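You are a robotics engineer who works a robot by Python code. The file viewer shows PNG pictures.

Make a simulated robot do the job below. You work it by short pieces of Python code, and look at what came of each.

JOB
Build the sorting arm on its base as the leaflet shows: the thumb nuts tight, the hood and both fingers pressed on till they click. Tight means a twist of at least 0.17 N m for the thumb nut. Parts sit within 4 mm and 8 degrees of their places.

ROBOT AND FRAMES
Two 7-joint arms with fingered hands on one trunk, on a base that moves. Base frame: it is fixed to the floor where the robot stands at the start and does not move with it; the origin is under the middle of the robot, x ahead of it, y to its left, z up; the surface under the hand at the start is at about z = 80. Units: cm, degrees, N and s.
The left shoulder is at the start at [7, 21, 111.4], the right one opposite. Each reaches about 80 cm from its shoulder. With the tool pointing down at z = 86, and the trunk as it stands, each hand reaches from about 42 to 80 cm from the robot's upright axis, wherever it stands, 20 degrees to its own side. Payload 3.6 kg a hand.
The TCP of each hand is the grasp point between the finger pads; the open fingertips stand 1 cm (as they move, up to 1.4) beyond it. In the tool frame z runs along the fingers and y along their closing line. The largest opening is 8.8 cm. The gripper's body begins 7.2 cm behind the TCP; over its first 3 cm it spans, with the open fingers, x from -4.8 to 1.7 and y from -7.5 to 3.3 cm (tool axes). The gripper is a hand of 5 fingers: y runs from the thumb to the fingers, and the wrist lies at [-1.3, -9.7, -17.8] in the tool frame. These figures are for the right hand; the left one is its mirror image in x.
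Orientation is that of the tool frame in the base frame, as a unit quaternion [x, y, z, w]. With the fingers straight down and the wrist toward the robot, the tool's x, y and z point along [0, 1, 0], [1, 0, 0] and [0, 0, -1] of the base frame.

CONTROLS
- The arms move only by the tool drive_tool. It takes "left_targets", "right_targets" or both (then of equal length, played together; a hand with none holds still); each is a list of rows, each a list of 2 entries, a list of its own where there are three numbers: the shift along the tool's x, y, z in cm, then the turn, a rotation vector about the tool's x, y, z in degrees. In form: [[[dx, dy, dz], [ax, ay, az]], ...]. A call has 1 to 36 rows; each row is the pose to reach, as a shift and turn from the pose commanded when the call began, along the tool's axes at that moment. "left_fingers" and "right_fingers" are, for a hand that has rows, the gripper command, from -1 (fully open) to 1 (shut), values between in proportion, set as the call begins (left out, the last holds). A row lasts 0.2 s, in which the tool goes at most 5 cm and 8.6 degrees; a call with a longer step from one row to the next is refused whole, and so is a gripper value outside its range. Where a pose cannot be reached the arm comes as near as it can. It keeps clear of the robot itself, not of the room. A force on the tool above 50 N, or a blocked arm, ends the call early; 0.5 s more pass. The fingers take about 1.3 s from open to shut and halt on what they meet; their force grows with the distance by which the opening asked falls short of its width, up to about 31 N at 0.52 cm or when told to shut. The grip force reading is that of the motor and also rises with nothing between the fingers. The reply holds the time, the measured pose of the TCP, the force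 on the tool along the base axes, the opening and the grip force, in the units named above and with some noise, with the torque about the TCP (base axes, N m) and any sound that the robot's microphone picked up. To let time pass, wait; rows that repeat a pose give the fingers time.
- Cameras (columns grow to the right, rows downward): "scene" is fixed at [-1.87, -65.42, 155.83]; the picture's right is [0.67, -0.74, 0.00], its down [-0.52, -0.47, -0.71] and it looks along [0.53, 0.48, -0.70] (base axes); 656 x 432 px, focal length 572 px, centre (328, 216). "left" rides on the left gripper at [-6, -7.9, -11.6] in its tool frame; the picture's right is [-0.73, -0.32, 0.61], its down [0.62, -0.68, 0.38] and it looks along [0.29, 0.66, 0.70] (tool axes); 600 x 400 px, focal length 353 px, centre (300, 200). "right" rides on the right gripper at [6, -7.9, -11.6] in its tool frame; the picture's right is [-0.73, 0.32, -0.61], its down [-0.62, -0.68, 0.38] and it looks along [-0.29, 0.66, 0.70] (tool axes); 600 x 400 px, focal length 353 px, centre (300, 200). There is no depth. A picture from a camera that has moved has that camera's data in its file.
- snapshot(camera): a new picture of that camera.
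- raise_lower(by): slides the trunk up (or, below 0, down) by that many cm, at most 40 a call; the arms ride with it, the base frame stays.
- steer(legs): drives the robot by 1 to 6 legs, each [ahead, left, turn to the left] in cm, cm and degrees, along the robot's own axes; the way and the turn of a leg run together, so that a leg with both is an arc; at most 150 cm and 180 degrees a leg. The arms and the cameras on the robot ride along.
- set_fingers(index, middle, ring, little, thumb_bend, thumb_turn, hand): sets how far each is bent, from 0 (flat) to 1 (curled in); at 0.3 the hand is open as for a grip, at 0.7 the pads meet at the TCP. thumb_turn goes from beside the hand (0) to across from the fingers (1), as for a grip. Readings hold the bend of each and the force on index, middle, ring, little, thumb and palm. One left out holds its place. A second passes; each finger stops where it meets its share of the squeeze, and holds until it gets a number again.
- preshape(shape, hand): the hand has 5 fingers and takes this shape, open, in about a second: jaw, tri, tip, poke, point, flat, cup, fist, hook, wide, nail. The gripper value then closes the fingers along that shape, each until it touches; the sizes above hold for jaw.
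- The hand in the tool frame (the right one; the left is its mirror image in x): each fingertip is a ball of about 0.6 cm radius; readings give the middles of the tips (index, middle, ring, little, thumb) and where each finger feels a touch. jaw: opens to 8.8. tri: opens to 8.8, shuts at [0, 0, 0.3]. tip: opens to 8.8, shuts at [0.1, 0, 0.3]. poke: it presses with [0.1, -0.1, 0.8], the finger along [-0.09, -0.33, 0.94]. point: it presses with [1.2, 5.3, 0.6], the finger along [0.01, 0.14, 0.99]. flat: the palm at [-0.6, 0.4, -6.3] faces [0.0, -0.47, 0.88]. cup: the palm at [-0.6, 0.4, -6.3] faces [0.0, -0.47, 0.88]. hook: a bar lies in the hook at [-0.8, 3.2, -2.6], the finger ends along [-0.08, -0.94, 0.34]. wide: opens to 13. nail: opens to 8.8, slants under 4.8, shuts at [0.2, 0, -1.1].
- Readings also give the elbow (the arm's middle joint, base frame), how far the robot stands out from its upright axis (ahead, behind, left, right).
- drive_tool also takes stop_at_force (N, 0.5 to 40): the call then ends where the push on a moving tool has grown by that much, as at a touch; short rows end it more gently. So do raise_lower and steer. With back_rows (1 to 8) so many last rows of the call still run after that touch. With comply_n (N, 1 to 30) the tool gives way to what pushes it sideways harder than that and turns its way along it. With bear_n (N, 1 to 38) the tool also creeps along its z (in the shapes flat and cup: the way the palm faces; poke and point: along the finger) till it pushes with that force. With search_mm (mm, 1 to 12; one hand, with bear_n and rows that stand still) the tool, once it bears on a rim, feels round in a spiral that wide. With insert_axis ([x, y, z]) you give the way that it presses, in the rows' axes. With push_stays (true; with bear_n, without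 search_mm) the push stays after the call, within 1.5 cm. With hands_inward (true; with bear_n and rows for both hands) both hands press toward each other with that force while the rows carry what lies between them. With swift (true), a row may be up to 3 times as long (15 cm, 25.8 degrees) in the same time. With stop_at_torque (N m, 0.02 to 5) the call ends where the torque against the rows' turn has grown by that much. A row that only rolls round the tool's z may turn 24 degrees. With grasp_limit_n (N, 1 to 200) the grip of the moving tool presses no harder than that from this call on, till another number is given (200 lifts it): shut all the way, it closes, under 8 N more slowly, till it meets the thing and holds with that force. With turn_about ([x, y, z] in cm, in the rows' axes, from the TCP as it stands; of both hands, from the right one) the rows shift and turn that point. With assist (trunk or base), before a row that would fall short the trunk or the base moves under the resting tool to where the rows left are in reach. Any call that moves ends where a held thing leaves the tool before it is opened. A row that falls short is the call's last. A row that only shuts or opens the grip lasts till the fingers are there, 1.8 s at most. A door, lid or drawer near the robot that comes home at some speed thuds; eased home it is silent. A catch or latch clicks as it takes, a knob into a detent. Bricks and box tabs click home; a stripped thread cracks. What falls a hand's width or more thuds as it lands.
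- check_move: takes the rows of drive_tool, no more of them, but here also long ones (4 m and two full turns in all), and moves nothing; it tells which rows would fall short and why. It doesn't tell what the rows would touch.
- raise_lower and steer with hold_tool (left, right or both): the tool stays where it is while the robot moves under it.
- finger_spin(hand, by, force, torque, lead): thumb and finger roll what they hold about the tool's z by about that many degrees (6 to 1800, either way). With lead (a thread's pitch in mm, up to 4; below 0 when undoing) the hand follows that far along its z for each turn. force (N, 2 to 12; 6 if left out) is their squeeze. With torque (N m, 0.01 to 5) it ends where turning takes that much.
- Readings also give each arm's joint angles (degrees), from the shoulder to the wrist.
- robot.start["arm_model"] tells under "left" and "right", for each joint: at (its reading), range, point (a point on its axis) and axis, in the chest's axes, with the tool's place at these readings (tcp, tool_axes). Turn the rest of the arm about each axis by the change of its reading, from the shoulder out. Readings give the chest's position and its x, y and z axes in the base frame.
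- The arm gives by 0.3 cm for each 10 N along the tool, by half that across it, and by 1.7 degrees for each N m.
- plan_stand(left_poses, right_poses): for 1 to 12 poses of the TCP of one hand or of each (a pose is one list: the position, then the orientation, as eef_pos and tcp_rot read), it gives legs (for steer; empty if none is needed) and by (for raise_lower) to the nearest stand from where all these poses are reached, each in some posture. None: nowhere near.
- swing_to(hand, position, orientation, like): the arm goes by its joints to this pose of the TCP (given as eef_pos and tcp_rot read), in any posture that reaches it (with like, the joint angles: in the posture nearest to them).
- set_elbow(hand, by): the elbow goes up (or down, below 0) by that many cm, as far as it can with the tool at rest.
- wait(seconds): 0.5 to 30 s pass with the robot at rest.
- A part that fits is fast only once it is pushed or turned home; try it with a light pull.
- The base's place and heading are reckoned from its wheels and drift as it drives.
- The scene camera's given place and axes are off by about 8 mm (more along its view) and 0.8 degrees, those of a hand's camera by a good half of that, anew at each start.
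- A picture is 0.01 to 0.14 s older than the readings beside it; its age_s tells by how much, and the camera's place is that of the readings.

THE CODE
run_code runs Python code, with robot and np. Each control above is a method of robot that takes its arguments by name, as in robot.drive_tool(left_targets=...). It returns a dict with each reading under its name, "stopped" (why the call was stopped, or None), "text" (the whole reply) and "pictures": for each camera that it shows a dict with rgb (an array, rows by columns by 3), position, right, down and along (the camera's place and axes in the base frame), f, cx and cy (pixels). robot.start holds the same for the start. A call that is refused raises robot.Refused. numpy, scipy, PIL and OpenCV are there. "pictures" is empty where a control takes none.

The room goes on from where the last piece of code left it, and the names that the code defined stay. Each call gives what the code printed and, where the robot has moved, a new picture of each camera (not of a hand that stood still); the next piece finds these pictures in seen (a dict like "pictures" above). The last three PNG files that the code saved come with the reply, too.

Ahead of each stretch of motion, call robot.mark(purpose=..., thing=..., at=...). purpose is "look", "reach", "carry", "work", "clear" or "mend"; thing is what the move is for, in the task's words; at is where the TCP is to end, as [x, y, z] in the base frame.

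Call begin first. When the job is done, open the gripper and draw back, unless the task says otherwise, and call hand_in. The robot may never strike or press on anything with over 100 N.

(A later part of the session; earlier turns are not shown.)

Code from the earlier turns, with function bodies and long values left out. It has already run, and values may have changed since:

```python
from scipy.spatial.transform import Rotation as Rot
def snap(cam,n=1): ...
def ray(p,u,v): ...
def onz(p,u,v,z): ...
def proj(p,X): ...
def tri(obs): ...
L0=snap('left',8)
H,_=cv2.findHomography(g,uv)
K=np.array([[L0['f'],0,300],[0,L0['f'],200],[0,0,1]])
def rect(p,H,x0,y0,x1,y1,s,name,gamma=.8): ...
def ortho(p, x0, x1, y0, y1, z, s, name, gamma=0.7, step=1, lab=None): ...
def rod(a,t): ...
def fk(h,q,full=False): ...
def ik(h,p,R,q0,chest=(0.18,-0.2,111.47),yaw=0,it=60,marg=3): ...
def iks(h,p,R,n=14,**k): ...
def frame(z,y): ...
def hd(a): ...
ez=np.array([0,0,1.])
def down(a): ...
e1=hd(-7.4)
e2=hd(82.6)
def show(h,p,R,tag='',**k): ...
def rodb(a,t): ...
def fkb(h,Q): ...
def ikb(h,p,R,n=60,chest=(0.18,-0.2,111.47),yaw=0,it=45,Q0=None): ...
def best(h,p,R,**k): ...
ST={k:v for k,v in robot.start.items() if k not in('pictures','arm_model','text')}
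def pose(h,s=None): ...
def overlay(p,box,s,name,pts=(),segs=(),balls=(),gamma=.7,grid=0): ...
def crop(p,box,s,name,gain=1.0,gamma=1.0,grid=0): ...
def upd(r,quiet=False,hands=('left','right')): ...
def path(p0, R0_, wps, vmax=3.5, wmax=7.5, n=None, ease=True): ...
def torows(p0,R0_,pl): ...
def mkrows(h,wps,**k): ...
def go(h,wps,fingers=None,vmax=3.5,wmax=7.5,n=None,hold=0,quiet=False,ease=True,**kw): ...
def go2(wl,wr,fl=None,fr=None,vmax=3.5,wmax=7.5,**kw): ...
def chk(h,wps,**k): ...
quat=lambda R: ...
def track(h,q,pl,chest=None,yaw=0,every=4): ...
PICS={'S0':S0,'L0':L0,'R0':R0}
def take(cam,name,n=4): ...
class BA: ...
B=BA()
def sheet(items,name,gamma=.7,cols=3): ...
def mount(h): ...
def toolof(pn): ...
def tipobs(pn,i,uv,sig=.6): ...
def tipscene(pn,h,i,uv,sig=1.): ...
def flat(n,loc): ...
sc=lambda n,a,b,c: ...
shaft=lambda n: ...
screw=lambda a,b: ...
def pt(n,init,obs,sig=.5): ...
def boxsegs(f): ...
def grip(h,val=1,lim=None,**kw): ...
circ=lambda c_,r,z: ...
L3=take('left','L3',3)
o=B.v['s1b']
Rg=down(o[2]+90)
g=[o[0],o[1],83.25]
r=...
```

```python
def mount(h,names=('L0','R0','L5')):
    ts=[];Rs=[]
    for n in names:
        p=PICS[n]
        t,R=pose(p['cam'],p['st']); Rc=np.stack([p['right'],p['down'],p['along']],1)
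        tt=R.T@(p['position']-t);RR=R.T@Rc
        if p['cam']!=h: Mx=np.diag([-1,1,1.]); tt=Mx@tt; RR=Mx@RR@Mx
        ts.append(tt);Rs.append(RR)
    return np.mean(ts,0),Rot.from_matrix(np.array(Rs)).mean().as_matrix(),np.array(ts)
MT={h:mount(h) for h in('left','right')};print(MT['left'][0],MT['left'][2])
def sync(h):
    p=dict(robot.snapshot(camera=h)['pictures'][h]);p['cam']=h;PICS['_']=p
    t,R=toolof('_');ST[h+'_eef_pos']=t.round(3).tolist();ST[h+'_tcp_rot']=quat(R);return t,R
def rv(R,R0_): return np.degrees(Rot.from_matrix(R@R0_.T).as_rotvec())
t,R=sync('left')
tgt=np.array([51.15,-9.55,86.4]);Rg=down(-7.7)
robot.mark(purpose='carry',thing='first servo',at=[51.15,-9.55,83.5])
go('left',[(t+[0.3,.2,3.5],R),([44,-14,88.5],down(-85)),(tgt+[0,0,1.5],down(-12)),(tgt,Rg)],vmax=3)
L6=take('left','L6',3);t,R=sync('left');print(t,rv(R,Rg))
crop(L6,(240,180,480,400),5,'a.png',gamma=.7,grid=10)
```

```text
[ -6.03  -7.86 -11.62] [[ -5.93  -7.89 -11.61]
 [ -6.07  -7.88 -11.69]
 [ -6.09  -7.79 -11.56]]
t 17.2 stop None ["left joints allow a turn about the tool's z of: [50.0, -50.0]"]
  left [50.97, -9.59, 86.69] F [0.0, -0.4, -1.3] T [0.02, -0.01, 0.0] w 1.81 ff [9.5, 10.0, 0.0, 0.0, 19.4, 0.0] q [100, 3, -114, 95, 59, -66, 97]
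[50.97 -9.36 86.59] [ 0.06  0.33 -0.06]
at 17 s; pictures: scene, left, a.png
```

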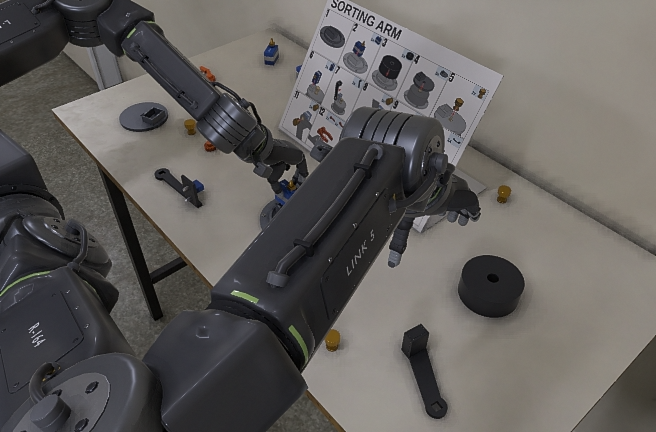

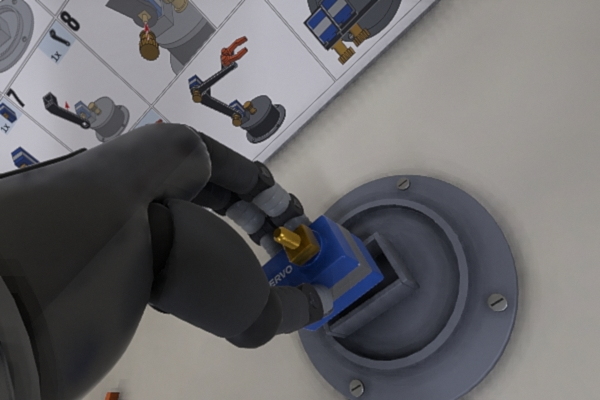

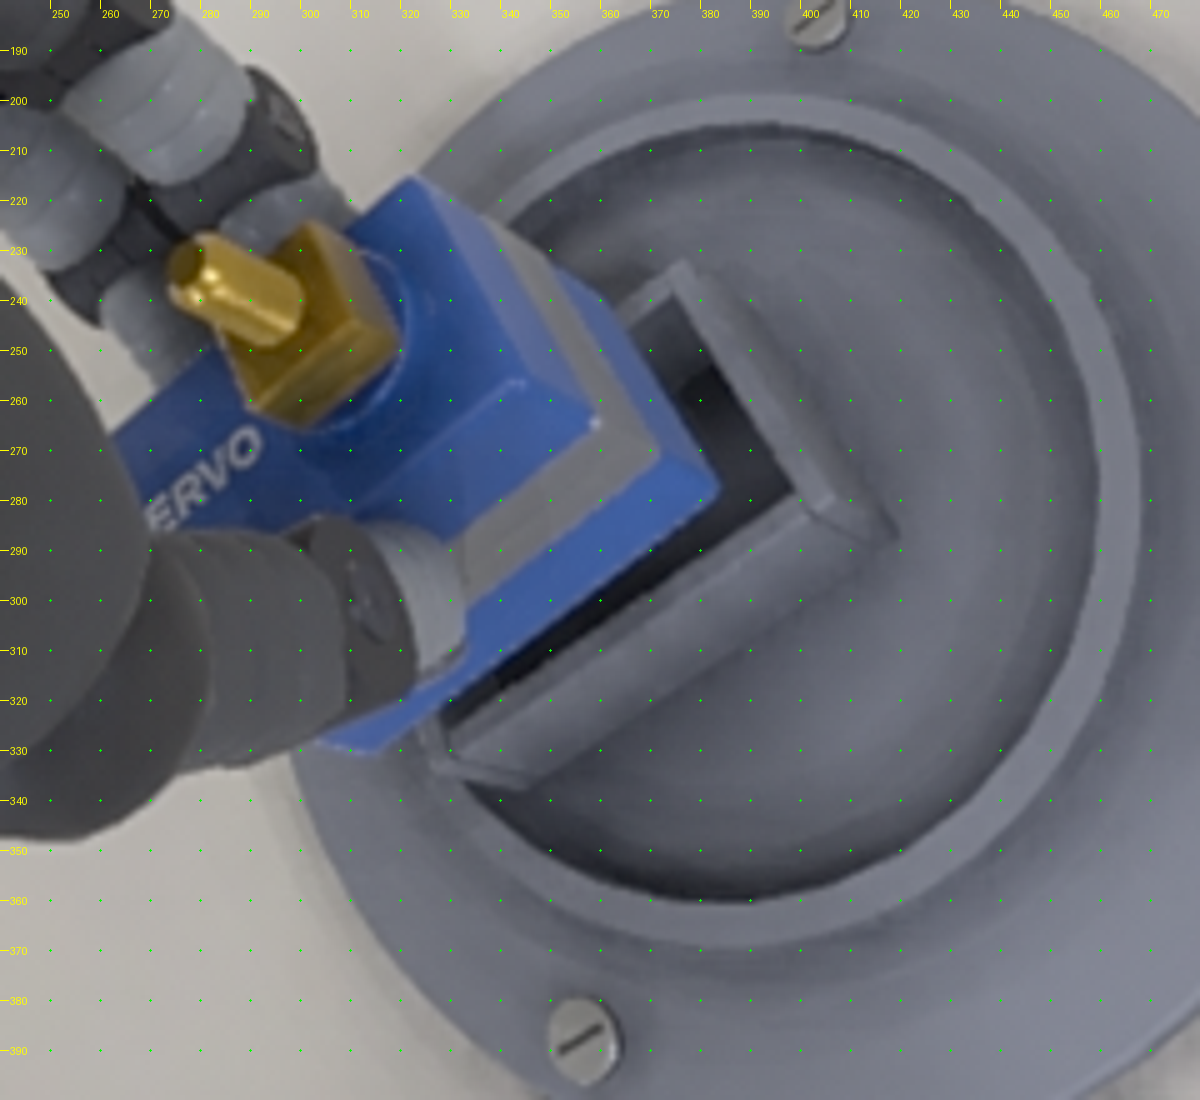

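```python
sheet([(L6,(403,184),12,14),(L6,(497,302),12,14),(L6,(357,388),12,14),(L6,(337,81),12,14)],'a.png',cols=4)
c=B.cam('L6')
# leaflet plane from L0 homography
c0=B.cam('L0');Rc0=np.stack([c0['right'],c0['down'],c0['along']],1)
def leafH(c):
    M_=np.linalg.inv(K)@np.array([[1,0,.5],[0,1,.5],[0,0,1]])@H
    sc_=np.linalg.norm(B.v['lfBR']-B.v['lfBL'])/5/np.linalg.norm(M_[:,0]);M_=M_*sc_*np.sign(M_[2,2])
    W=Rc0@M_;W[:,2]+=c0['position']
    Rc=np.stack([c['right'],c['down'],c['along']],1);Kc=np.array([[c['f'],0,c['cx']-.5],[0,c['f'],c['cy']-.5],[0,0,1]])
    W2=W.copy();W2[:,2]-=c['position'];return Kc@Rc.T@W2,W
H6,W=leafH(c);print(W, W@[0,-.5,1],W@[5,-.5,1])
rect(L6,H6,.7,1,4.6,3.1,380,'b.png')
```

```text
[[ -1.06  -4.25  81.81]
 [ -7.94   0.59   8.44]
 [ -0.1   -7.8  104.66]] [ 83.93   8.15 108.56] [ 78.61 -31.57 108.05]
at 17 s; pictures: a.png, b.png
```

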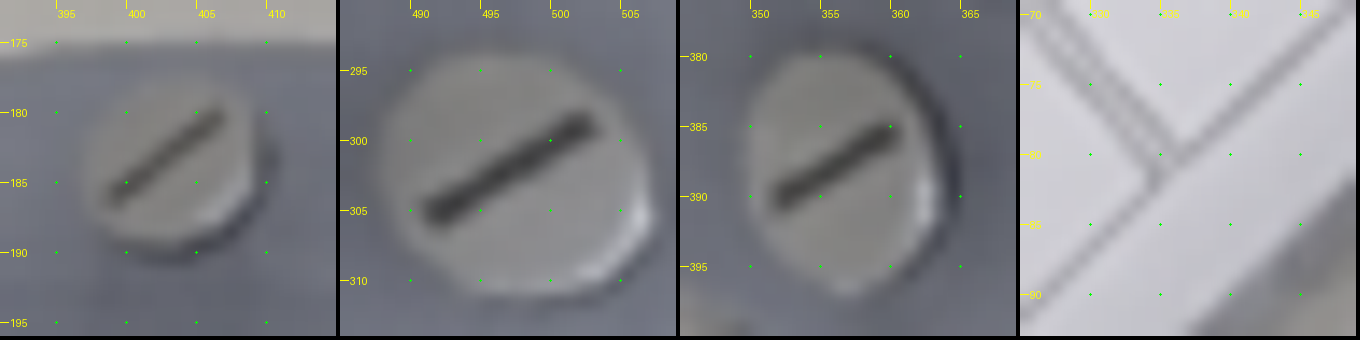

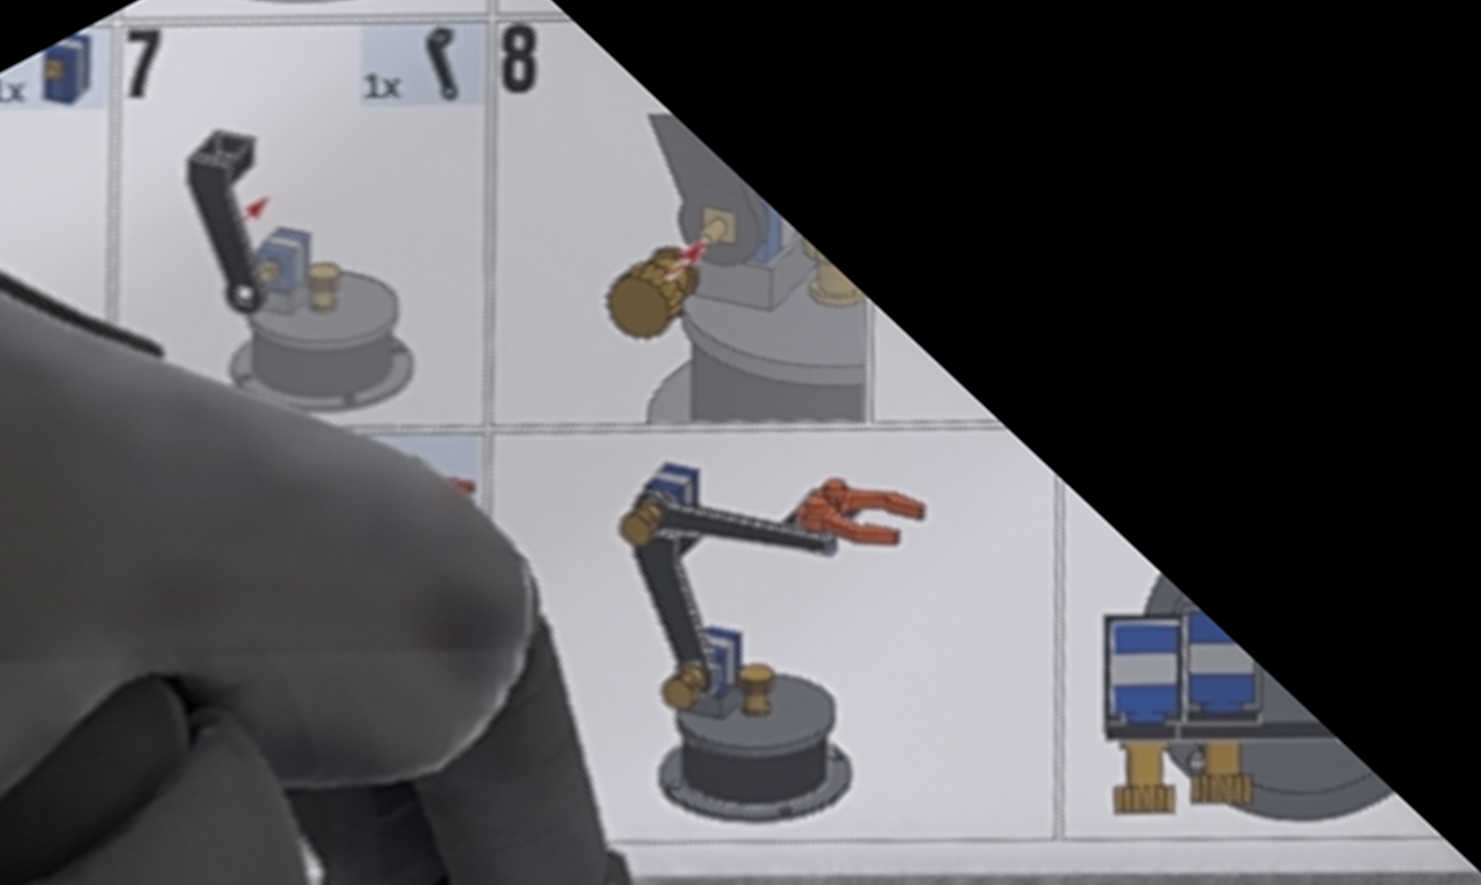

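```python
B.obs=[o for o in B.obs if not (o[0]=='L2' and o[4]=='')]
for ab,uv in {(1,-1):(402.7,183.4),(-1,-1):(497.1,302.1),(-1,1):(355.9,387.8)}.items(): B.add('L6',screw(*ab),uv,.4)
B.par('pk',[1.3,2.3,.3,1.9,.45,1.1]) # inner half e1, inner half e2, wall, rim z, plate z, offset
pk=lambda a,b,o,top=1:flat('base',lambda v:[a*(v['pk'][0]+o*v['pk'][2]),v['pk'][5]+b*(v['pk'][1]+o*v['pk'][2]),v['pk'][3] if top else v['pk'][4]])
for k,uv in {(1,-1,0):(374.4,237.6),(-1,-1,0):(399,278),(-1,1,0):(329,326.6),(1,-1,1):(376.6,231.4),(-1,-1,1):(407.2,280),(-1,1,1):(327.4,334.4),(-1,-1,1,0):(420,287.6)}.items(): B.add('L6',pk(*k),uv,.6,'pk')
for k,(x,y) in {(1,1,1):(53.65,-6.85),(1,-1,1):(52.95,-12.05),(-1,-1,1):(49.7,-11.62),(-1,1,1):(50.35,-6.4)}.items(): B.add('L0',pk(*k),proj(L0,[x,y,81]),.7,'pk')
def free6(n,loc):
    def f(v):
        l=np.array(loc(v) if callable(loc) else loc,float);o=v[n]
        return l@(Rot.from_rotvec(np.radians(o[3:])).as_matrix()@REF[n]).T+o[:3]
    return f
REF={}
def new6(n,p,R,sig=(5,5,5,10,10,10)): B.par(n,list(p)+[0,0,0],np.array(sig,float));REF[n]=R
def get6(n): o=B.v[n];return o[:3].copy(),Rot.from_rotvec(np.radians(o[3:])).as_matrix()@REF[n]
sc6=lambda n,a,b,c:free6(n,lambda v:[a*v['servo'][0]/2,b*v['servo'][1]/2,c*v['servo'][2]])
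sh6=lambda n:free6(n,lambda v:[v['servo'][3],0,v['servo'][2]+v['servo'][4]])
t,R=toolof('L6')
new6('h1',t-[0,0,2.95],rod(ez,np.radians(-97.7)),(.2,.2,.2,1,1,1))
for k,uv in {(1,1,1):(322.4,214.4),(1,-1,1):(345.4,257),(1,-1,0):(384.8,278),(-1,-1,0):(315,331.2),(1,1,0):(359,238.4)}.items(): B.add('L6',sc6('h1',*k),uv,.6,'h1')
B.add('L6',sh6('h1'),(279,233.6),.7,'h1')
B.add(None,lambda v:(toolof('L6')[1].T@(free6('h1',[0,0,2.6])(v)-toolof('L6')[0]))[1],-.03,.05)
B.solve(show=['c_left','tz','servo','base','pk','h1','scr'])
pc=flat('base',lambda v:[0,v['pk'][5],v['pk'][3]])(B.v);hp,hR=get6('h1')
print('pocket',pc,'servo bottom',hp,'tcp',t,'rot err',rv(hR,rod(ez,np.radians(B.v['base'][2]-90))))
```

```text
c_left [ 0.08 -0.03 -0.13 -0.12 -0.07 -0.01] +- [0.03 0.05 0.13 0.13 0.09 0.15]
tz [80.15] +- [0.11]
servo [4.34 2.39 3.33 1.1  2.21] +- [0.04 0.03 0.04 0.02 0.04]
base [ 51.24 -10.44  -7.64] +- [0.1  0.05 0.22]
scr [4.04 0.23] +- [0.02 0.18]
pk [1.29 2.26 0.29 1.83 0.13 1.04] +- [0.02 0.02 0.02 0.18 0.2  0.02]
h1 [50.91 -9.25 83.63  0.06  0.77  2.13] +- [0.05 0.03 0.08 0.33 0.5  0.48]
rms 0.62 [('R0', 'tip0', [-0.3, 1.4])]
pocket [51.37 -9.41 81.98] servo bottom [50.91 -9.25 83.63] tcp [50.97 -9.36 86.59] rot err [0.06 0.77 2.07]
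at 17 s; pictures: none, as the robot has not moved
```

```python
def tool_for(h,hp,hR,gp,gR,tR=None):
    t,R=tR or pose(h); D=gR@hR.T
    return gp+D@(t-hp),D@R
gR=rod(ez,np.radians(B.v['base'][2]-90))
p1,R1=tool_for('left',hp,hR,pc+[0,0,.35],gR);print(p1)
go('left',[(p1+[0,0,.5],R1),(p1,R1)],n=3,hold=1)
t,R=sync('left');print(t-p1,rv(R,R1))
robot.mark(purpose='carry',thing='first servo',at=list(p1-[0,0,2.0]))
r=go('left',[(p1-[0,0,.3],R1),(p1-[0,0,2.5],R1)],vmax=.3,ease=False,stop_at_force=4)
L7=take('left','L7',2)
```

```text
[51.39 -9.53 85.29]
t 18.2 stop None ["left joints allow a turn about the tool's z of: [50.0, -60.0]"]
  left [51.41, -9.76, 85.27] F [-1.5, -0.1, 0.6] T [-0.02, 0.04, 0.03] w 1.77 ff [8.2, 9.6, 0.0, 0.0, 18.3, 0.0] q [99, 3, -115, 94, 55, -64, 97]
[ 0.08 -0.11 -0.08] [ 0.13 -0.43 -0.03]
t 19.3 stop stopped in row 3 (left hand): the force on the tool changed by as much as was asked; the commanded pose now lies on the row's line, as far along as the tool got ["left joints allow a turn about the tool's z of: [50.0, -60.0]", "stopped in row 3 (left hand): the force on the tool changed by as much as was asked; the commanded pose now lies on the row's line, as far along as the tool got"]
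  left [51.31, -9.65, 85.2] F [-0.5, -1.6, 1.7] T [-0.01, 0.03, 0.03] w 1.83 ff [8.9, 10.2, 0.1, 0.1, 19.1, 0.0] q [98, 3, -114, 94, 56, -64, 96]
at 19 s; pictures: scene, left
```

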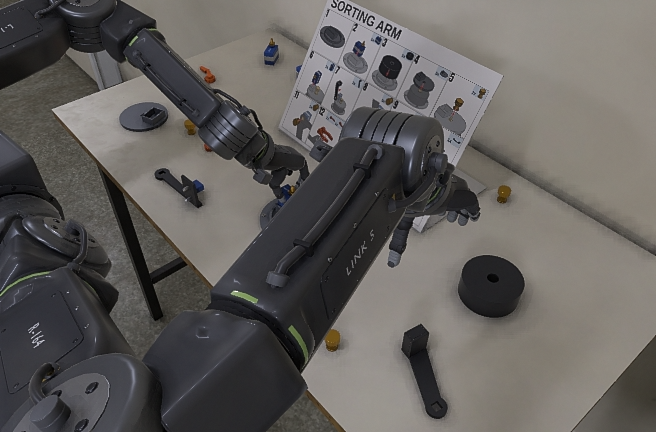

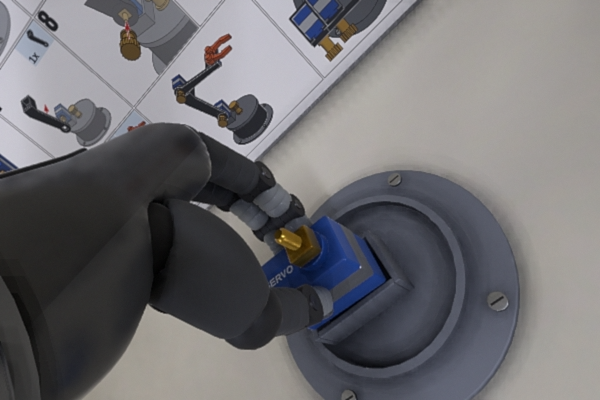

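```python
print(toolof('L7')[0])
crop(L7,(265,205,425,355),8,'a.png',gamma=.6,grid=10)
```

```text
[51.44 -9.47 85.21]
at 19 s; pictures: a.png
```

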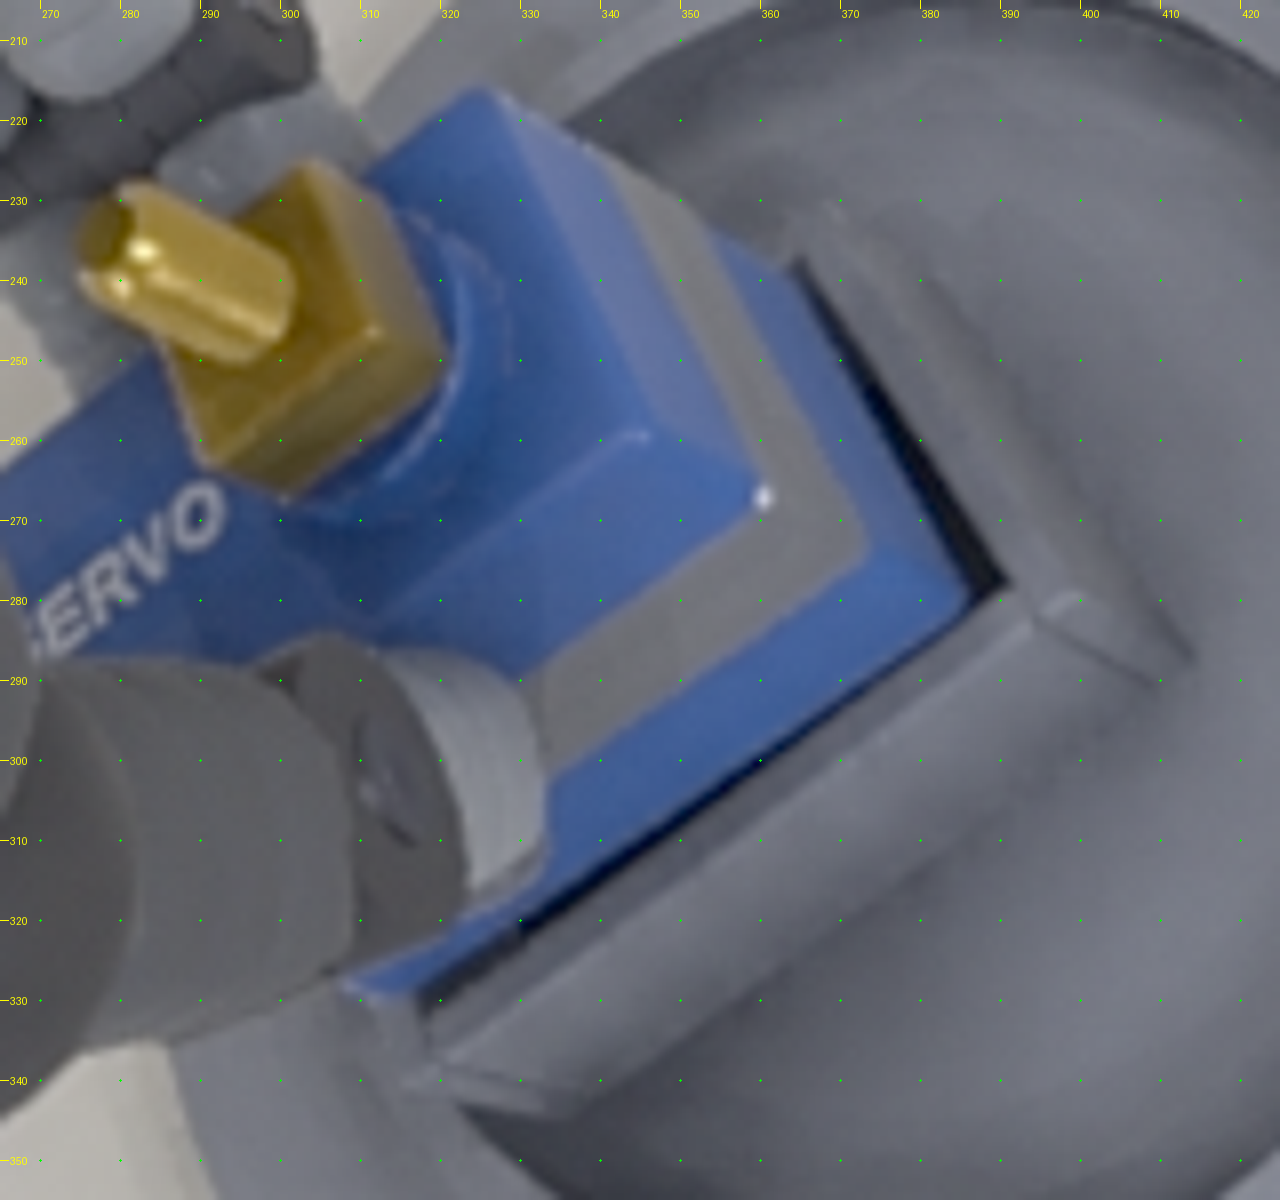

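```python
def rel(h,steps,fingers=None,quiet=False,**kw):
    # steps: list of world shifts (or (shift, world rotvec)) from the commanded pose
    t,R=pose(h);rows=[]
    for s_ in steps:
        d,w=(s_ if isinstance(s_,tuple) else (s_,[0,0,0]))
        rows.append([(R.T@np.array(d,float)).round(3).tolist(),(R.T@np.array(w,float)).round(3).tolist()])
    a={h+'_targets':rows}
    if fingers is not None:a[h+'_fingers']=fingers
    return upd(robot.drive_tool(**a,**kw),quiet,(h,))
def upd(r,quiet=False,hands=('left','right')):
    for k,v in r.items():
        if k not in ('pictures','text'): ST[k]=v
    if not quiet:
        std=('left_','right_','time','trunk travel','robot x','stands out','chest ','left joints allow','right joints allow')
        extra=[l[:230] for l in r['text'].split('\n') if not l.startswith(std)]
        print('t',r.get('time'),extra, r['stopped'] if r.get('stopped') and r['stopped'] not in r['text'] else '')
        for h in hands:
            print(' ',h,r[h+'_eef_pos'],'F',r.get(h+'_mean force',r[h+'_force']),'T',r[h+'_torque'],'w',r[h+'_gripper_width'],'ff',r[h+'_finger forces'],'q',np.round(r[h+'_joint angles']).astype(int).tolist())
    return r
d=-.18*e2-.03*e1
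r=rel('left',[d+[0,0,.08],d+[0,0,.05]]+[d-ez*z for z in np.arange(.2,2.3,.25)],stop_at_force=6)
L8=take('left','L8',2);print(toolof('L8')[0])
crop(L8,(265,205,425,355),6,'a.png',gamma=.6,grid=10)
```

```text
t 21.0 ["stopped in row 6 (left hand): the force on the tool changed by as much as was asked; the commanded pose now lies on the row's line, as far along as the tool got"] 
  left [51.35, -9.69, 84.94] F [-0.7, -0.4, -0.9] T [0.04, -0.02, 0.03] w 1.83 ff [9.2, 9.9, 0.0, 0.0, 19.5, 0.0] q [98, 3, -114, 94, 55, -64, 96]
[51.33 -9.74 85.04]
at 21 s; pictures: scene, a.png
```

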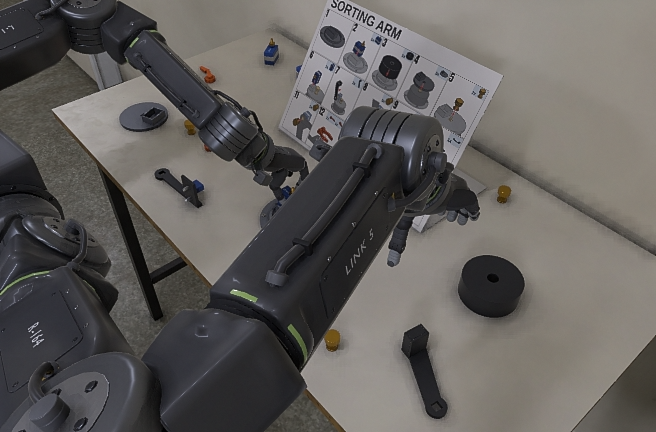

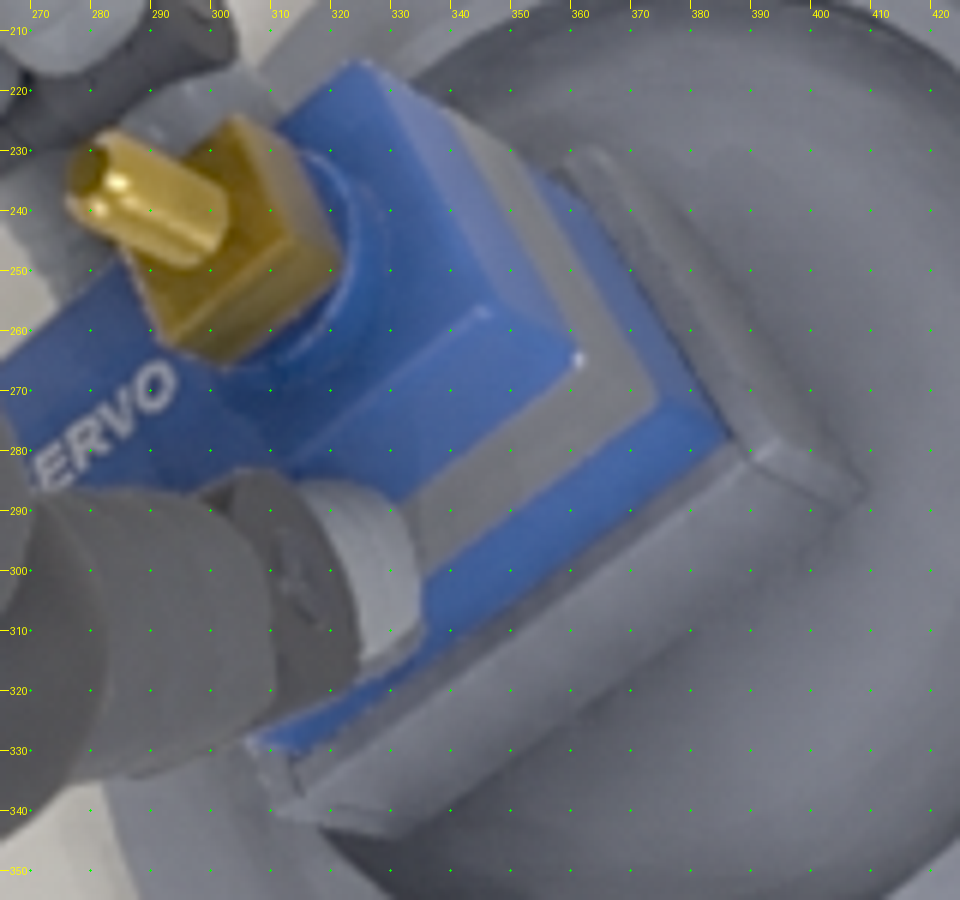

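```python
robot.mark(purpose='work',thing='first servo',at=[51.35,-9.65,83.5])
r=upd(robot.drive_tool(left_targets=[[[0,0,0],[0,0,0]]]*3,bear_n=10,search_mm=2),hands=('left',))
print([l for l in r['text'].split('\n') if not l.startswith(('left_','right_'))])
L9=take('left','L9',2);print(toolof('L9')[0])
crop(L9,(265,205,425,355),6,'a.png',gamma=.6,grid=10)
```

```text
t 39.1 ['the left tool went since the first touch: [-0.05, -0.06, 0.02]'] 
  left [51.21, -9.96, 83.45] F [-0.6, 0.41, 4.14] T [0.04, 0.0, 0.03] w 1.74 ff [10.0, 10.1, 0.0, 0.0, 18.2, 0.1] q [94, 3, -113, 93, 52, -65, 96]
['time: 39.1', "left joints allow a turn about the tool's z of: [50.0, -60.0]", 'the left tool went since the first touch: [-0.05, -0.06, 0.02]', 'trunk travel left (down, up): [-64.9, 29.1]', 'robot x, y, heading: [-0.19, -0.03, -0.2]', 'stands out: [56.1, 26.7, 27.4, 55.6]', 'chest position: [0.24, -0.16, 111.29]', 'chest axes: [[1.0, 0.0, -0.0025], [0.0, 1.0, 0.0017], [0.0025, -0.0017, 1.0]]']
[51.11 -9.57 83.47]
at 39 s; pictures: scene, left, a.png
```

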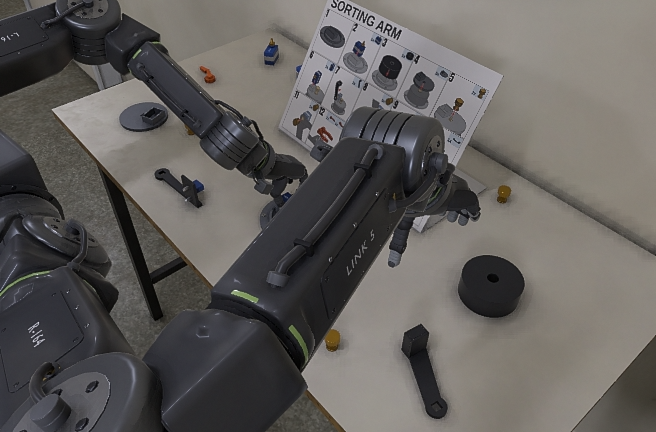

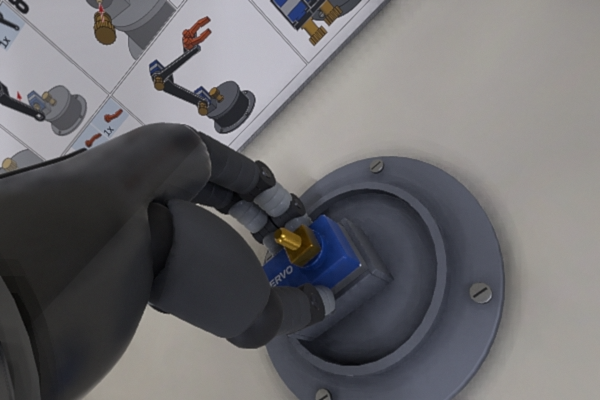

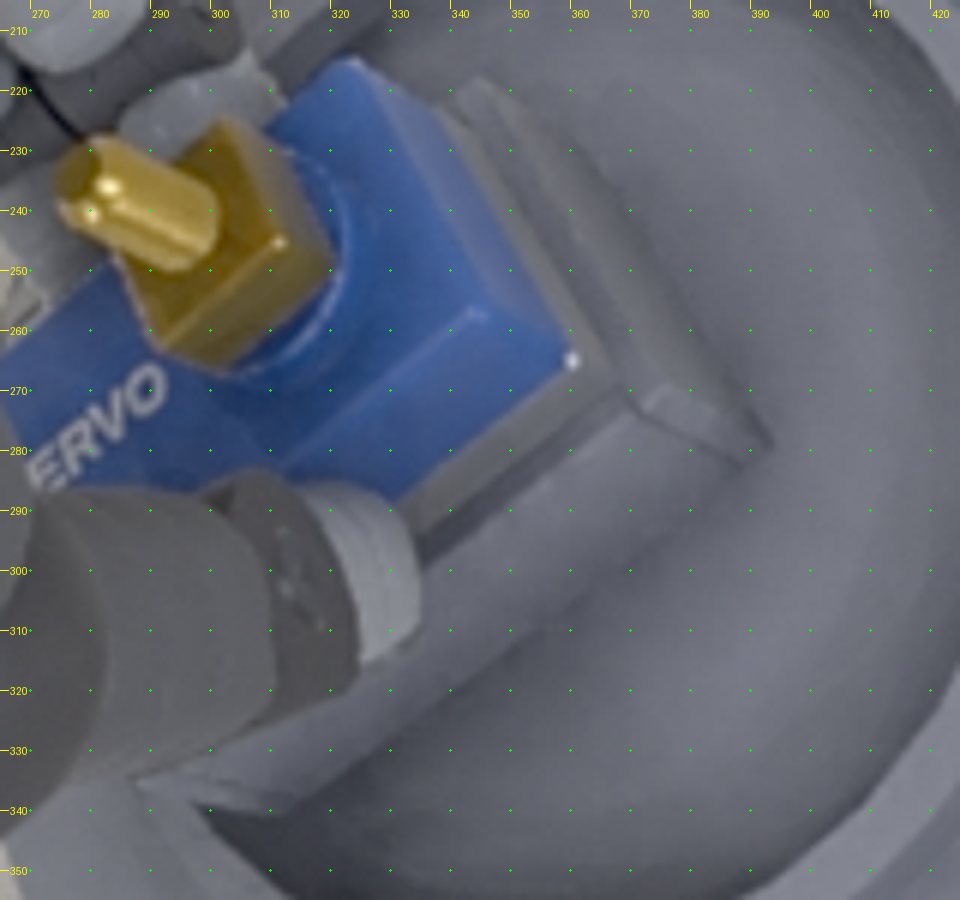

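```python
def blob(p,u,v,r=7):
    # centre of the dark screw slot near (u,v)
    g=p['rgb'].mean(2); u0,v0=int(round(u)),int(round(v))
    for it in range(3):
        w=g[v0-r:v0+r+1,u0-r:u0+r+1]
        if w.shape!=(2*r+1,2*r+1): return None
        yy,xx=np.mgrid[-r:r+1,-r:r+1];m=(xx**2+yy**2<=r*r)
        k=np.clip(np.percentile(w[m],75)*.8-w,0,None)*m
        if k.sum()==0:return None
        cu,cv=u0+.5+(k*xx).sum()/k.sum(),v0+.5+(k*yy).sum()/k.sum();u0,v0=int(cu),int(cv)
    return np.array([cu,cv])
for pn in ('L6','L7','L8','L9'):
    c=B.cam(pn);out=[]
    for ab,r_ in (((1,-1),4),((-1,-1),7)):
        q=proj(c,screw(*ab)(B.v));b=blob(c,*q,r_)
        out.append((onz(c,*b,B.v['tz'][0]+B.v['scr'][1])-screw(*ab)(B.v))[:2])
    print(pn,out,'pic-reading',toolof(pn)[0]-PICS[pn]['st']['left_eef_pos'])
cS=B.cam('S1')
crop(cS,(450,245,535,325),11,'a.png',gamma=.6,grid=10)
crop(cS,(112,92,212,147),13,'b.png',gamma=.6,grid=10)
crop(B.cam('R0'),(195,155,290,250),9,'c.png',gamma=.6,grid=10)
```

```text
L6 [array([-0.01,  0.03]), array([-0.  ,  0.01])] pic-reading [ 0.    0.23 -0.1 ]
L7 [array([0.05, 0.01]), array([ 0.07, -0.01])] pic-reading [0.13 0.18 0.01]
L8 [array([-0.01, -0.01]), array([ 0.04, -0.14])] pic-reading [-0.02 -0.05  0.1 ]
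L9 [array([-0.11,  0.02]), array([-0.12,  0.04])] pic-reading [-0.1   0.39  0.02]
at 39 s; pictures: a.png, b.png, c.png
```

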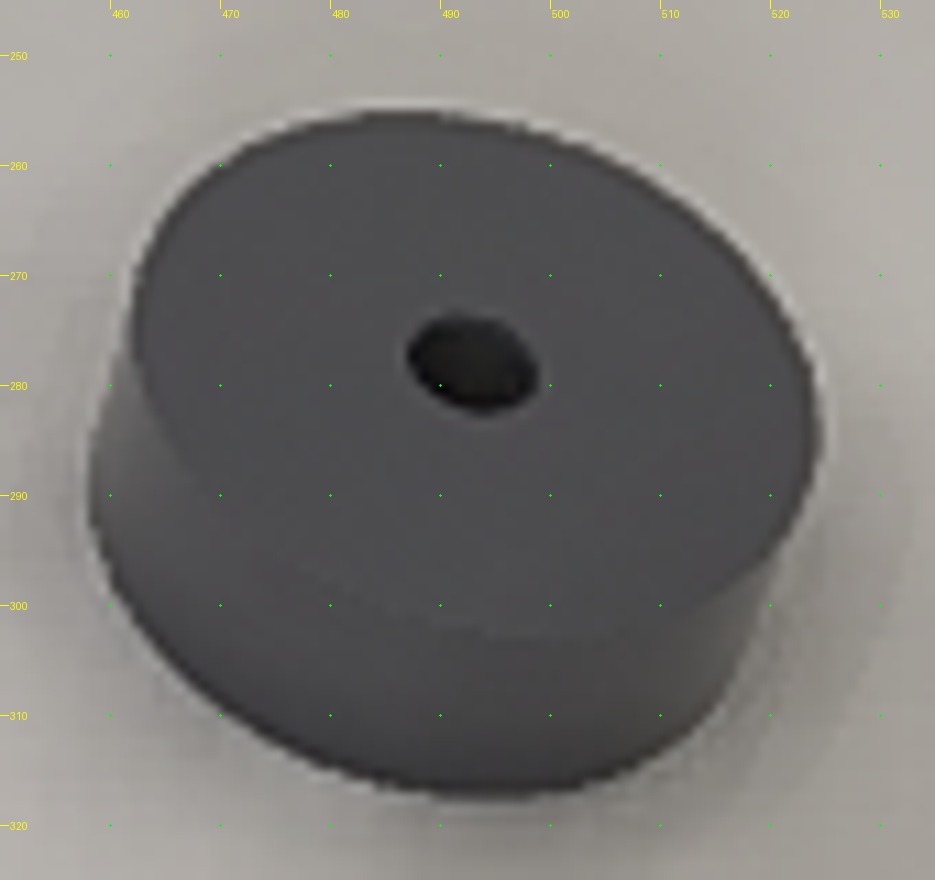

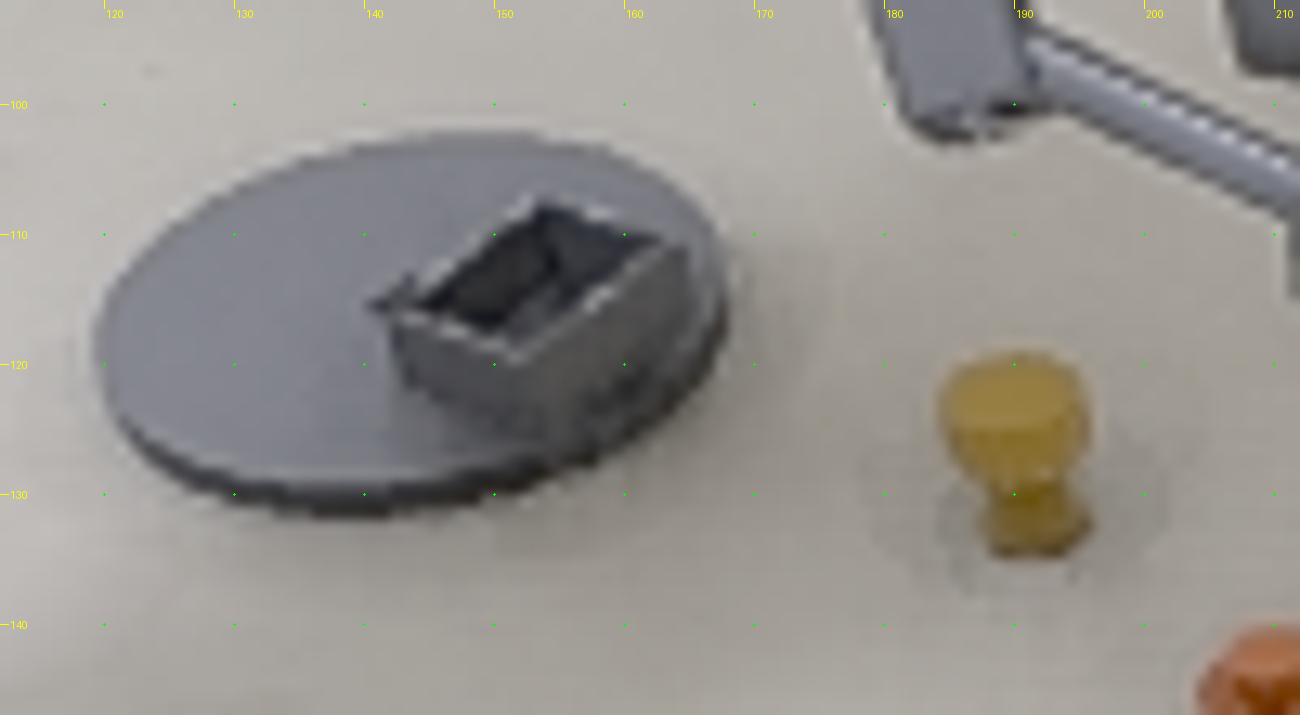

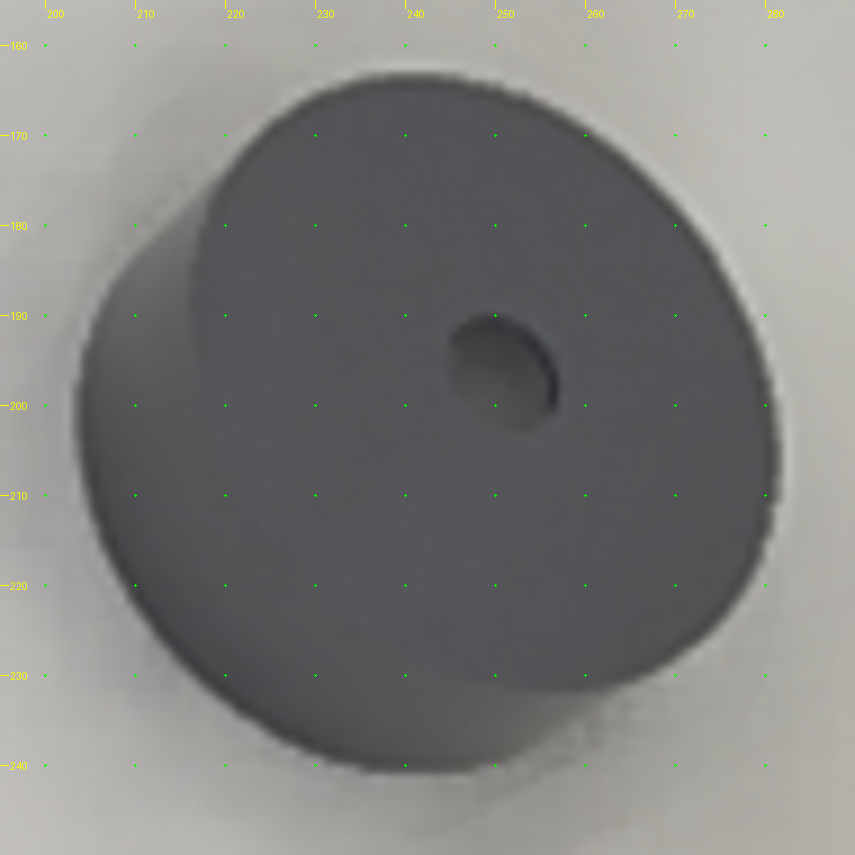

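```python
TT=np.linspace(0,2*np.pi,73)
def ring(r,z,c=(0,0)): return np.stack([c[0]+r*np.cos(TT),c[1]+r*np.sin(TT),np.full_like(TT,z)],1)
def px(box,s,pts): return np.array(pts,float)/s+box[:2]
B.obs=[o for o in B.obs if o[4]!='hoodtop'];B.v.pop('hoodtop')
B.par('hood',[4.9,4.0,.9]);B.par('hd',[59.6,-46.4,0],np.array([5,5,.001]))
top=flat('hd',lambda v:ring(v['hood'][0],v['hood'][1]));bot=flat('hd',lambda v:ring(v['hood'][0],0));hole=flat('hd',lambda v:ring(v['hood'][2],v['hood'][1]))
b=(450,245)
B.add('S1',top,px(b,11,[(131,320),(185,190),(400,110),(640,172),(780,300),(822,435),(775,550),(520,638)]),.5,'hood')
B.add('S1',bot,px(b,11,[(87,490),(165,660),(320,765),(490,800),(680,738)]),.5,'hood')
B.add('S1',hole,px(b,11,[(406,355),(460,314),(539,378),(485,417)]),.5,'hood')
b=(195,155)
B.add('R0',top,px(b,9,[(190,290),(270,120),(410,72),(620,150),(740,290),(781,455),(720,630),(560,692)]),.5,'hood')
B.add('R0',bot,px(b,9,[(75,410),(130,600),(250,725),(420,773)]),.5,'hood')
B.add('R0',hole,px(b,9,[(447,355),(492,314),(559,390),(520,432)]),.5,'hood')
B.par('turn',[5.3,.6,2.2,2.9,2.1,1.55]) # R, thickness, rim z, pocket offset, outer half long, outer half short
B.par('tt',[52,38.5,-85]) # x toward the pocket
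b=(112,92)
B.add('S1',flat('tt',lambda v:ring(v['turn'][0],v['turn'][1])),px(b,13,[(93,345),(190,205),(480,130),(680,185),(727,265),(330,482),(170,450)]),.5,'tt')
B.add('S1',flat('tt',lambda v:ring(v['turn'][0],0)),px(b,13,[(350,518),(180,485),(620,450)]),.5,'tt')
tp=lambda n,a,b,top=1:flat(n,lambda v:[v['turn'][3]+a*v['turn'][5],b*v['turn'][4],v['turn'][2] if top else v['turn'][1]])
for k,uv in {(-1,1):(543,190),(1,1):(690,238),(1,-1):(517,365),(-1,-1):(383,313),(1,-1,0):(545,442),(-1,-1,0):(402,385)}.items(): B.add('S1',tp('tt',*k),px(b,13,[uv])[0],.7,'tt')
B.solve(show=['c_left','c_right','c_scene','tz','hood','hd','turn','tt','base'])
```

```text
c_left [ 0.08 -0.03 -0.12 -0.12 -0.08 -0.02] +- [0.03 0.05 0.12 0.13 0.09 0.15]
c_right [ 0.44  0.12  0.15 -0.1  -0.17  0.01] +- [0.07 0.07 0.17 0.19 0.16 0.2 ]
c_scene [ 0.25  0.48  1.69  0.05  0.29 -0.01] +- [0.2  0.19 0.2  0.13 0.12 0.15]
tz [80.14] +- [0.1]
base [ 51.25 -10.44  -7.63] +- [0.09 0.04 0.22]
hood [4.9  3.8  0.94] +- [0.03 0.07 0.03]
hd [ 59.7  -46.31   0.  ] +- [0.13 0.08 0.  ]
turn [5.3  0.73 2.28 3.17 2.08 1.55] +- [0.06 0.12 0.17 0.17 0.1  0.08]
tt [ 51.62  36.66 -76.89] +- [0.16 0.24 2.12]
rms 0.56 [('S1', '', [-0.2, -1.2])]
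at 39 s; pictures: none, as the robot has not moved
```

```python
angs=list(range(-180,180,15))
print(' '*22,' '.join('%3d'%abs(a) for a in angs))
for dz in (0,10,20):
    ch=(0.18,-0.2,111.47+dz)
    for h,nm,p in (('left','pick ',[52,35,81.8]),('left','place',[51.5,-8.5,86.5]),('right','hood ',[59.7,-46.3,82.5])):
        print('%2d %-5s %s        '%(dz,h,nm),' '.join(best(h,p,down(a),chest=ch,n=30) for a in angs))
```

```text
180 165 150 135 120 105  90  75  60  45  30  15   0  15  30  45  60  75  90 105 120 135 150 165
 0 left  pick            -   -   -   -   -   4  13  19  34  42  45  41  37  28  19  10   6   4   2   2   2   5   2   -
 0 left  place           -   -   -   4  18  28  36  38  39  37  32  26  19  14   9   4   -   -   -   -   -   -   -   -
 0 right hood            -   -   -   -   2  19  16  13  17  26  34  41  46  27  34  20   -   -   -   -   -   -   -   -
10 left  pick            -   -   -   -   -   5  17  29  41  45  53  46  43  37  25  16  12   8   6   4   4   8   2   -
10 left  place           -   -   -   2  16  29  34  37  37  36  32  25  18  12   8   3   -   -   -   -   -   -   -   -
10 right hood            -   -   -   -   -  10  20  19  26  34  37  48  49  47  34   -   -   -   -   -   -   -   -   -
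20 left  pick            -   -   -   -   -   -   -  25  40  52  58  51  46  45  34  24  18  14  12   9  12   -   -   -
20 left  place           -   -   -   -   -  19  27  31  33  33  31  26  18  14   8   2   -   -   -   -   -   -   -   -
20 right hood            -   -   -   -   -   -   -   -  32  39  40  37  26   -   -   -   -   -   -   -   -   -   -   -
at 39 s; pictures: none, as the robot has not moved
```

```python
def chk(h,wps,vmax=30,wmax=45,**k):
    r=robot.check_move(**{h+'_targets':mkrows(h,wps,vmax=vmax,wmax=wmax,ease=False)}); print('check',h,len(mkrows(h,wps,vmax=vmax,wmax=wmax,ease=False)),r['text'].split('\n')[0])
def chkw(h,wps):
    p0,R0_=pose(h); r=robot.check_move(**{h+'_targets':torows(p0,R0_,[(np.array(p,float),R) for p,R in wps])}); print('check',h,r['text'].split('\n')[0])
t,R=pose('left')
pp=np.array([52.3,33.6,81.9])
chkw('left',[(t+[0,0,6],R),([52,15,92],down(45)),(pp+[0,0,7],down(103)),(pp,down(103)),(pp+[0,0,8],down(100)),([52,15,92],down(0)),([51.6,-7.3,90],down(-97.6)),([51.6,-7.3,86],down(-97.6))])
for dz in (0,10,20):
    for o in [o for o in ikb('left',pp,down(103),n=60,chest=(0.18,-0.2,111.47+dz))][:12:3]: print(dz,o[0].round(),o[1].round(),o[2][3])
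for a in (10,25,40):
    chkw('right',[([59.7,-46.3,92],down(a)),([59.7,-46.3,82.5],down(a)),([59.7,-46.3,90],down(a)),([51.25,-10.44,90],down(70)),([51.25,-10.44,83],down(70))])
```

```text
check left left hand would fall short: row 3, 5 (row 3: joint 3, 6 at its end (1 is at the shoulder); short by 3.2 cm and 10.0 degrees; another posture of the arm reaches the last pose; with assist the robot looks for a place from which the rows are in reach)
10 4.0 [  90.   30. -137.   74.  -97.   77.  -28.] [ 34.51  34.69 119.4 ]
10 4.0 [  90.   30. -137.   74.  -97.   77.  -28.] [ 34.51  34.69 119.4 ]
10 4.0 [  90.   30. -137.   74.  -97.   77.  -28.] [ 34.51  34.69 119.4 ]
10 4.0 [  90.   30. -137.   74.  -97.   77.  -28.] [ 34.51  34.69 119.4 ]
20 9.0 [  71.   24. -128.   53. -103.   72.  -33.] [ 33.8   31.26 120.27]
20 9.0 [  71.   24. -128.   53. -103.   72.  -33.] [ 33.8   31.26 120.27]
20 8.0 [  71.   24. -127.   53.   76.  -73.  147.] [ 33.72  31.35 120.18]
20 6.0 [ 39. -17.  49.  53. 101.  71. -90.] [ 27.4   14.19 109.43]
check right every row is in reach
check right every row is in reach
check right every row is in reach
at 39 s; pictures: scene
```

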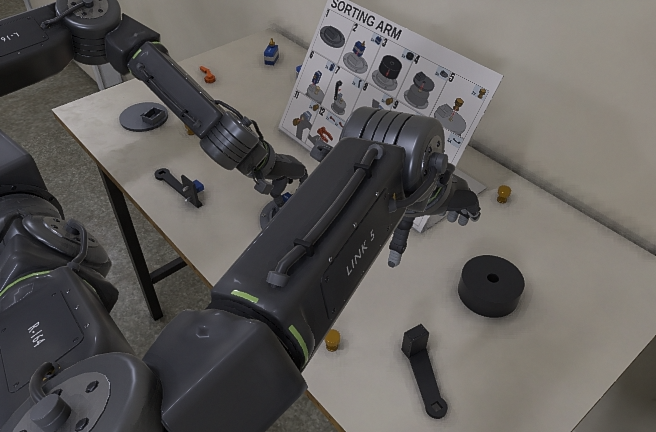

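```python
robot.mark(purpose='clear',thing='first servo',at=[51.2,-9.6,98.5])
rel('left',[[0,0,.05]]*2+[[0,0,.4]],fingers=-0.05)
upd(robot.raise_lower(by=15))
L10=take('left','L10',3);R1=take('right','R1',3)
sync('left');sync('right')
for tilt in (0,12):
    Rp=rod(hd(103),np.radians(-tilt))@down(103);Rq=rod(ez,np.radians(159.4))@Rp
    print(Rp[:,2])
    chkw('left',[([52,15,95],down(45)),(pp+[0,0,7],Rp),(pp,Rp),(pp+[0,0,8],Rp),([52,15,92],down(0)),([51.6,-7.3,90],Rq),([51.6,-7.3,86],Rq)])
for a in (0,15):
    chkw('right',[([59.7,-46.3,92],down(a)),([59.7,-46.3,82.5],down(a)),([59.7,-46.3,90],down(a)),([51.25,-10.44,90],down(70)),([51.25,-10.44,83],down(70))])
```

```text
t 42.1 [] 
  left [51.29, -9.86, 83.7] F [0.0, -0.7, -0.1] T [-0.01, 0.01, 0.02] w 4.64 ff [0.0, 0.0, 0.0, 0.0, 0.1, 0.0] q [94, 3, -112, 93, 52, -66, 96]
t 44.6 [] 
  left [51.33, -9.9, 98.64] F [0.2, 0.6, 0.1] T [-0.01, -0.01, 0.02] w 4.64 ff [0.0, 0.1, 0.0, 0.1, 0.1, 0.1] q [94, 3, -113, 93, 52, -65, 96]
  right [39.01, -43.54, 122.99] F [0.5, -0.2, 0.7] T [0.02, 0.0, 0.02] w 8.74 ff [0.0, 0.0, 0.0, 0.0, 0.0, 0.0] q [39, 120, -28, 119, 108, -56, 15]
[ 0.  0. -1.]
check left every row is in reach
[ 0.2   0.05 -0.98]
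check left every row is in reach
check right every row is in reach
check right every row is in reach
at 45 s; pictures: scene, right, left
```

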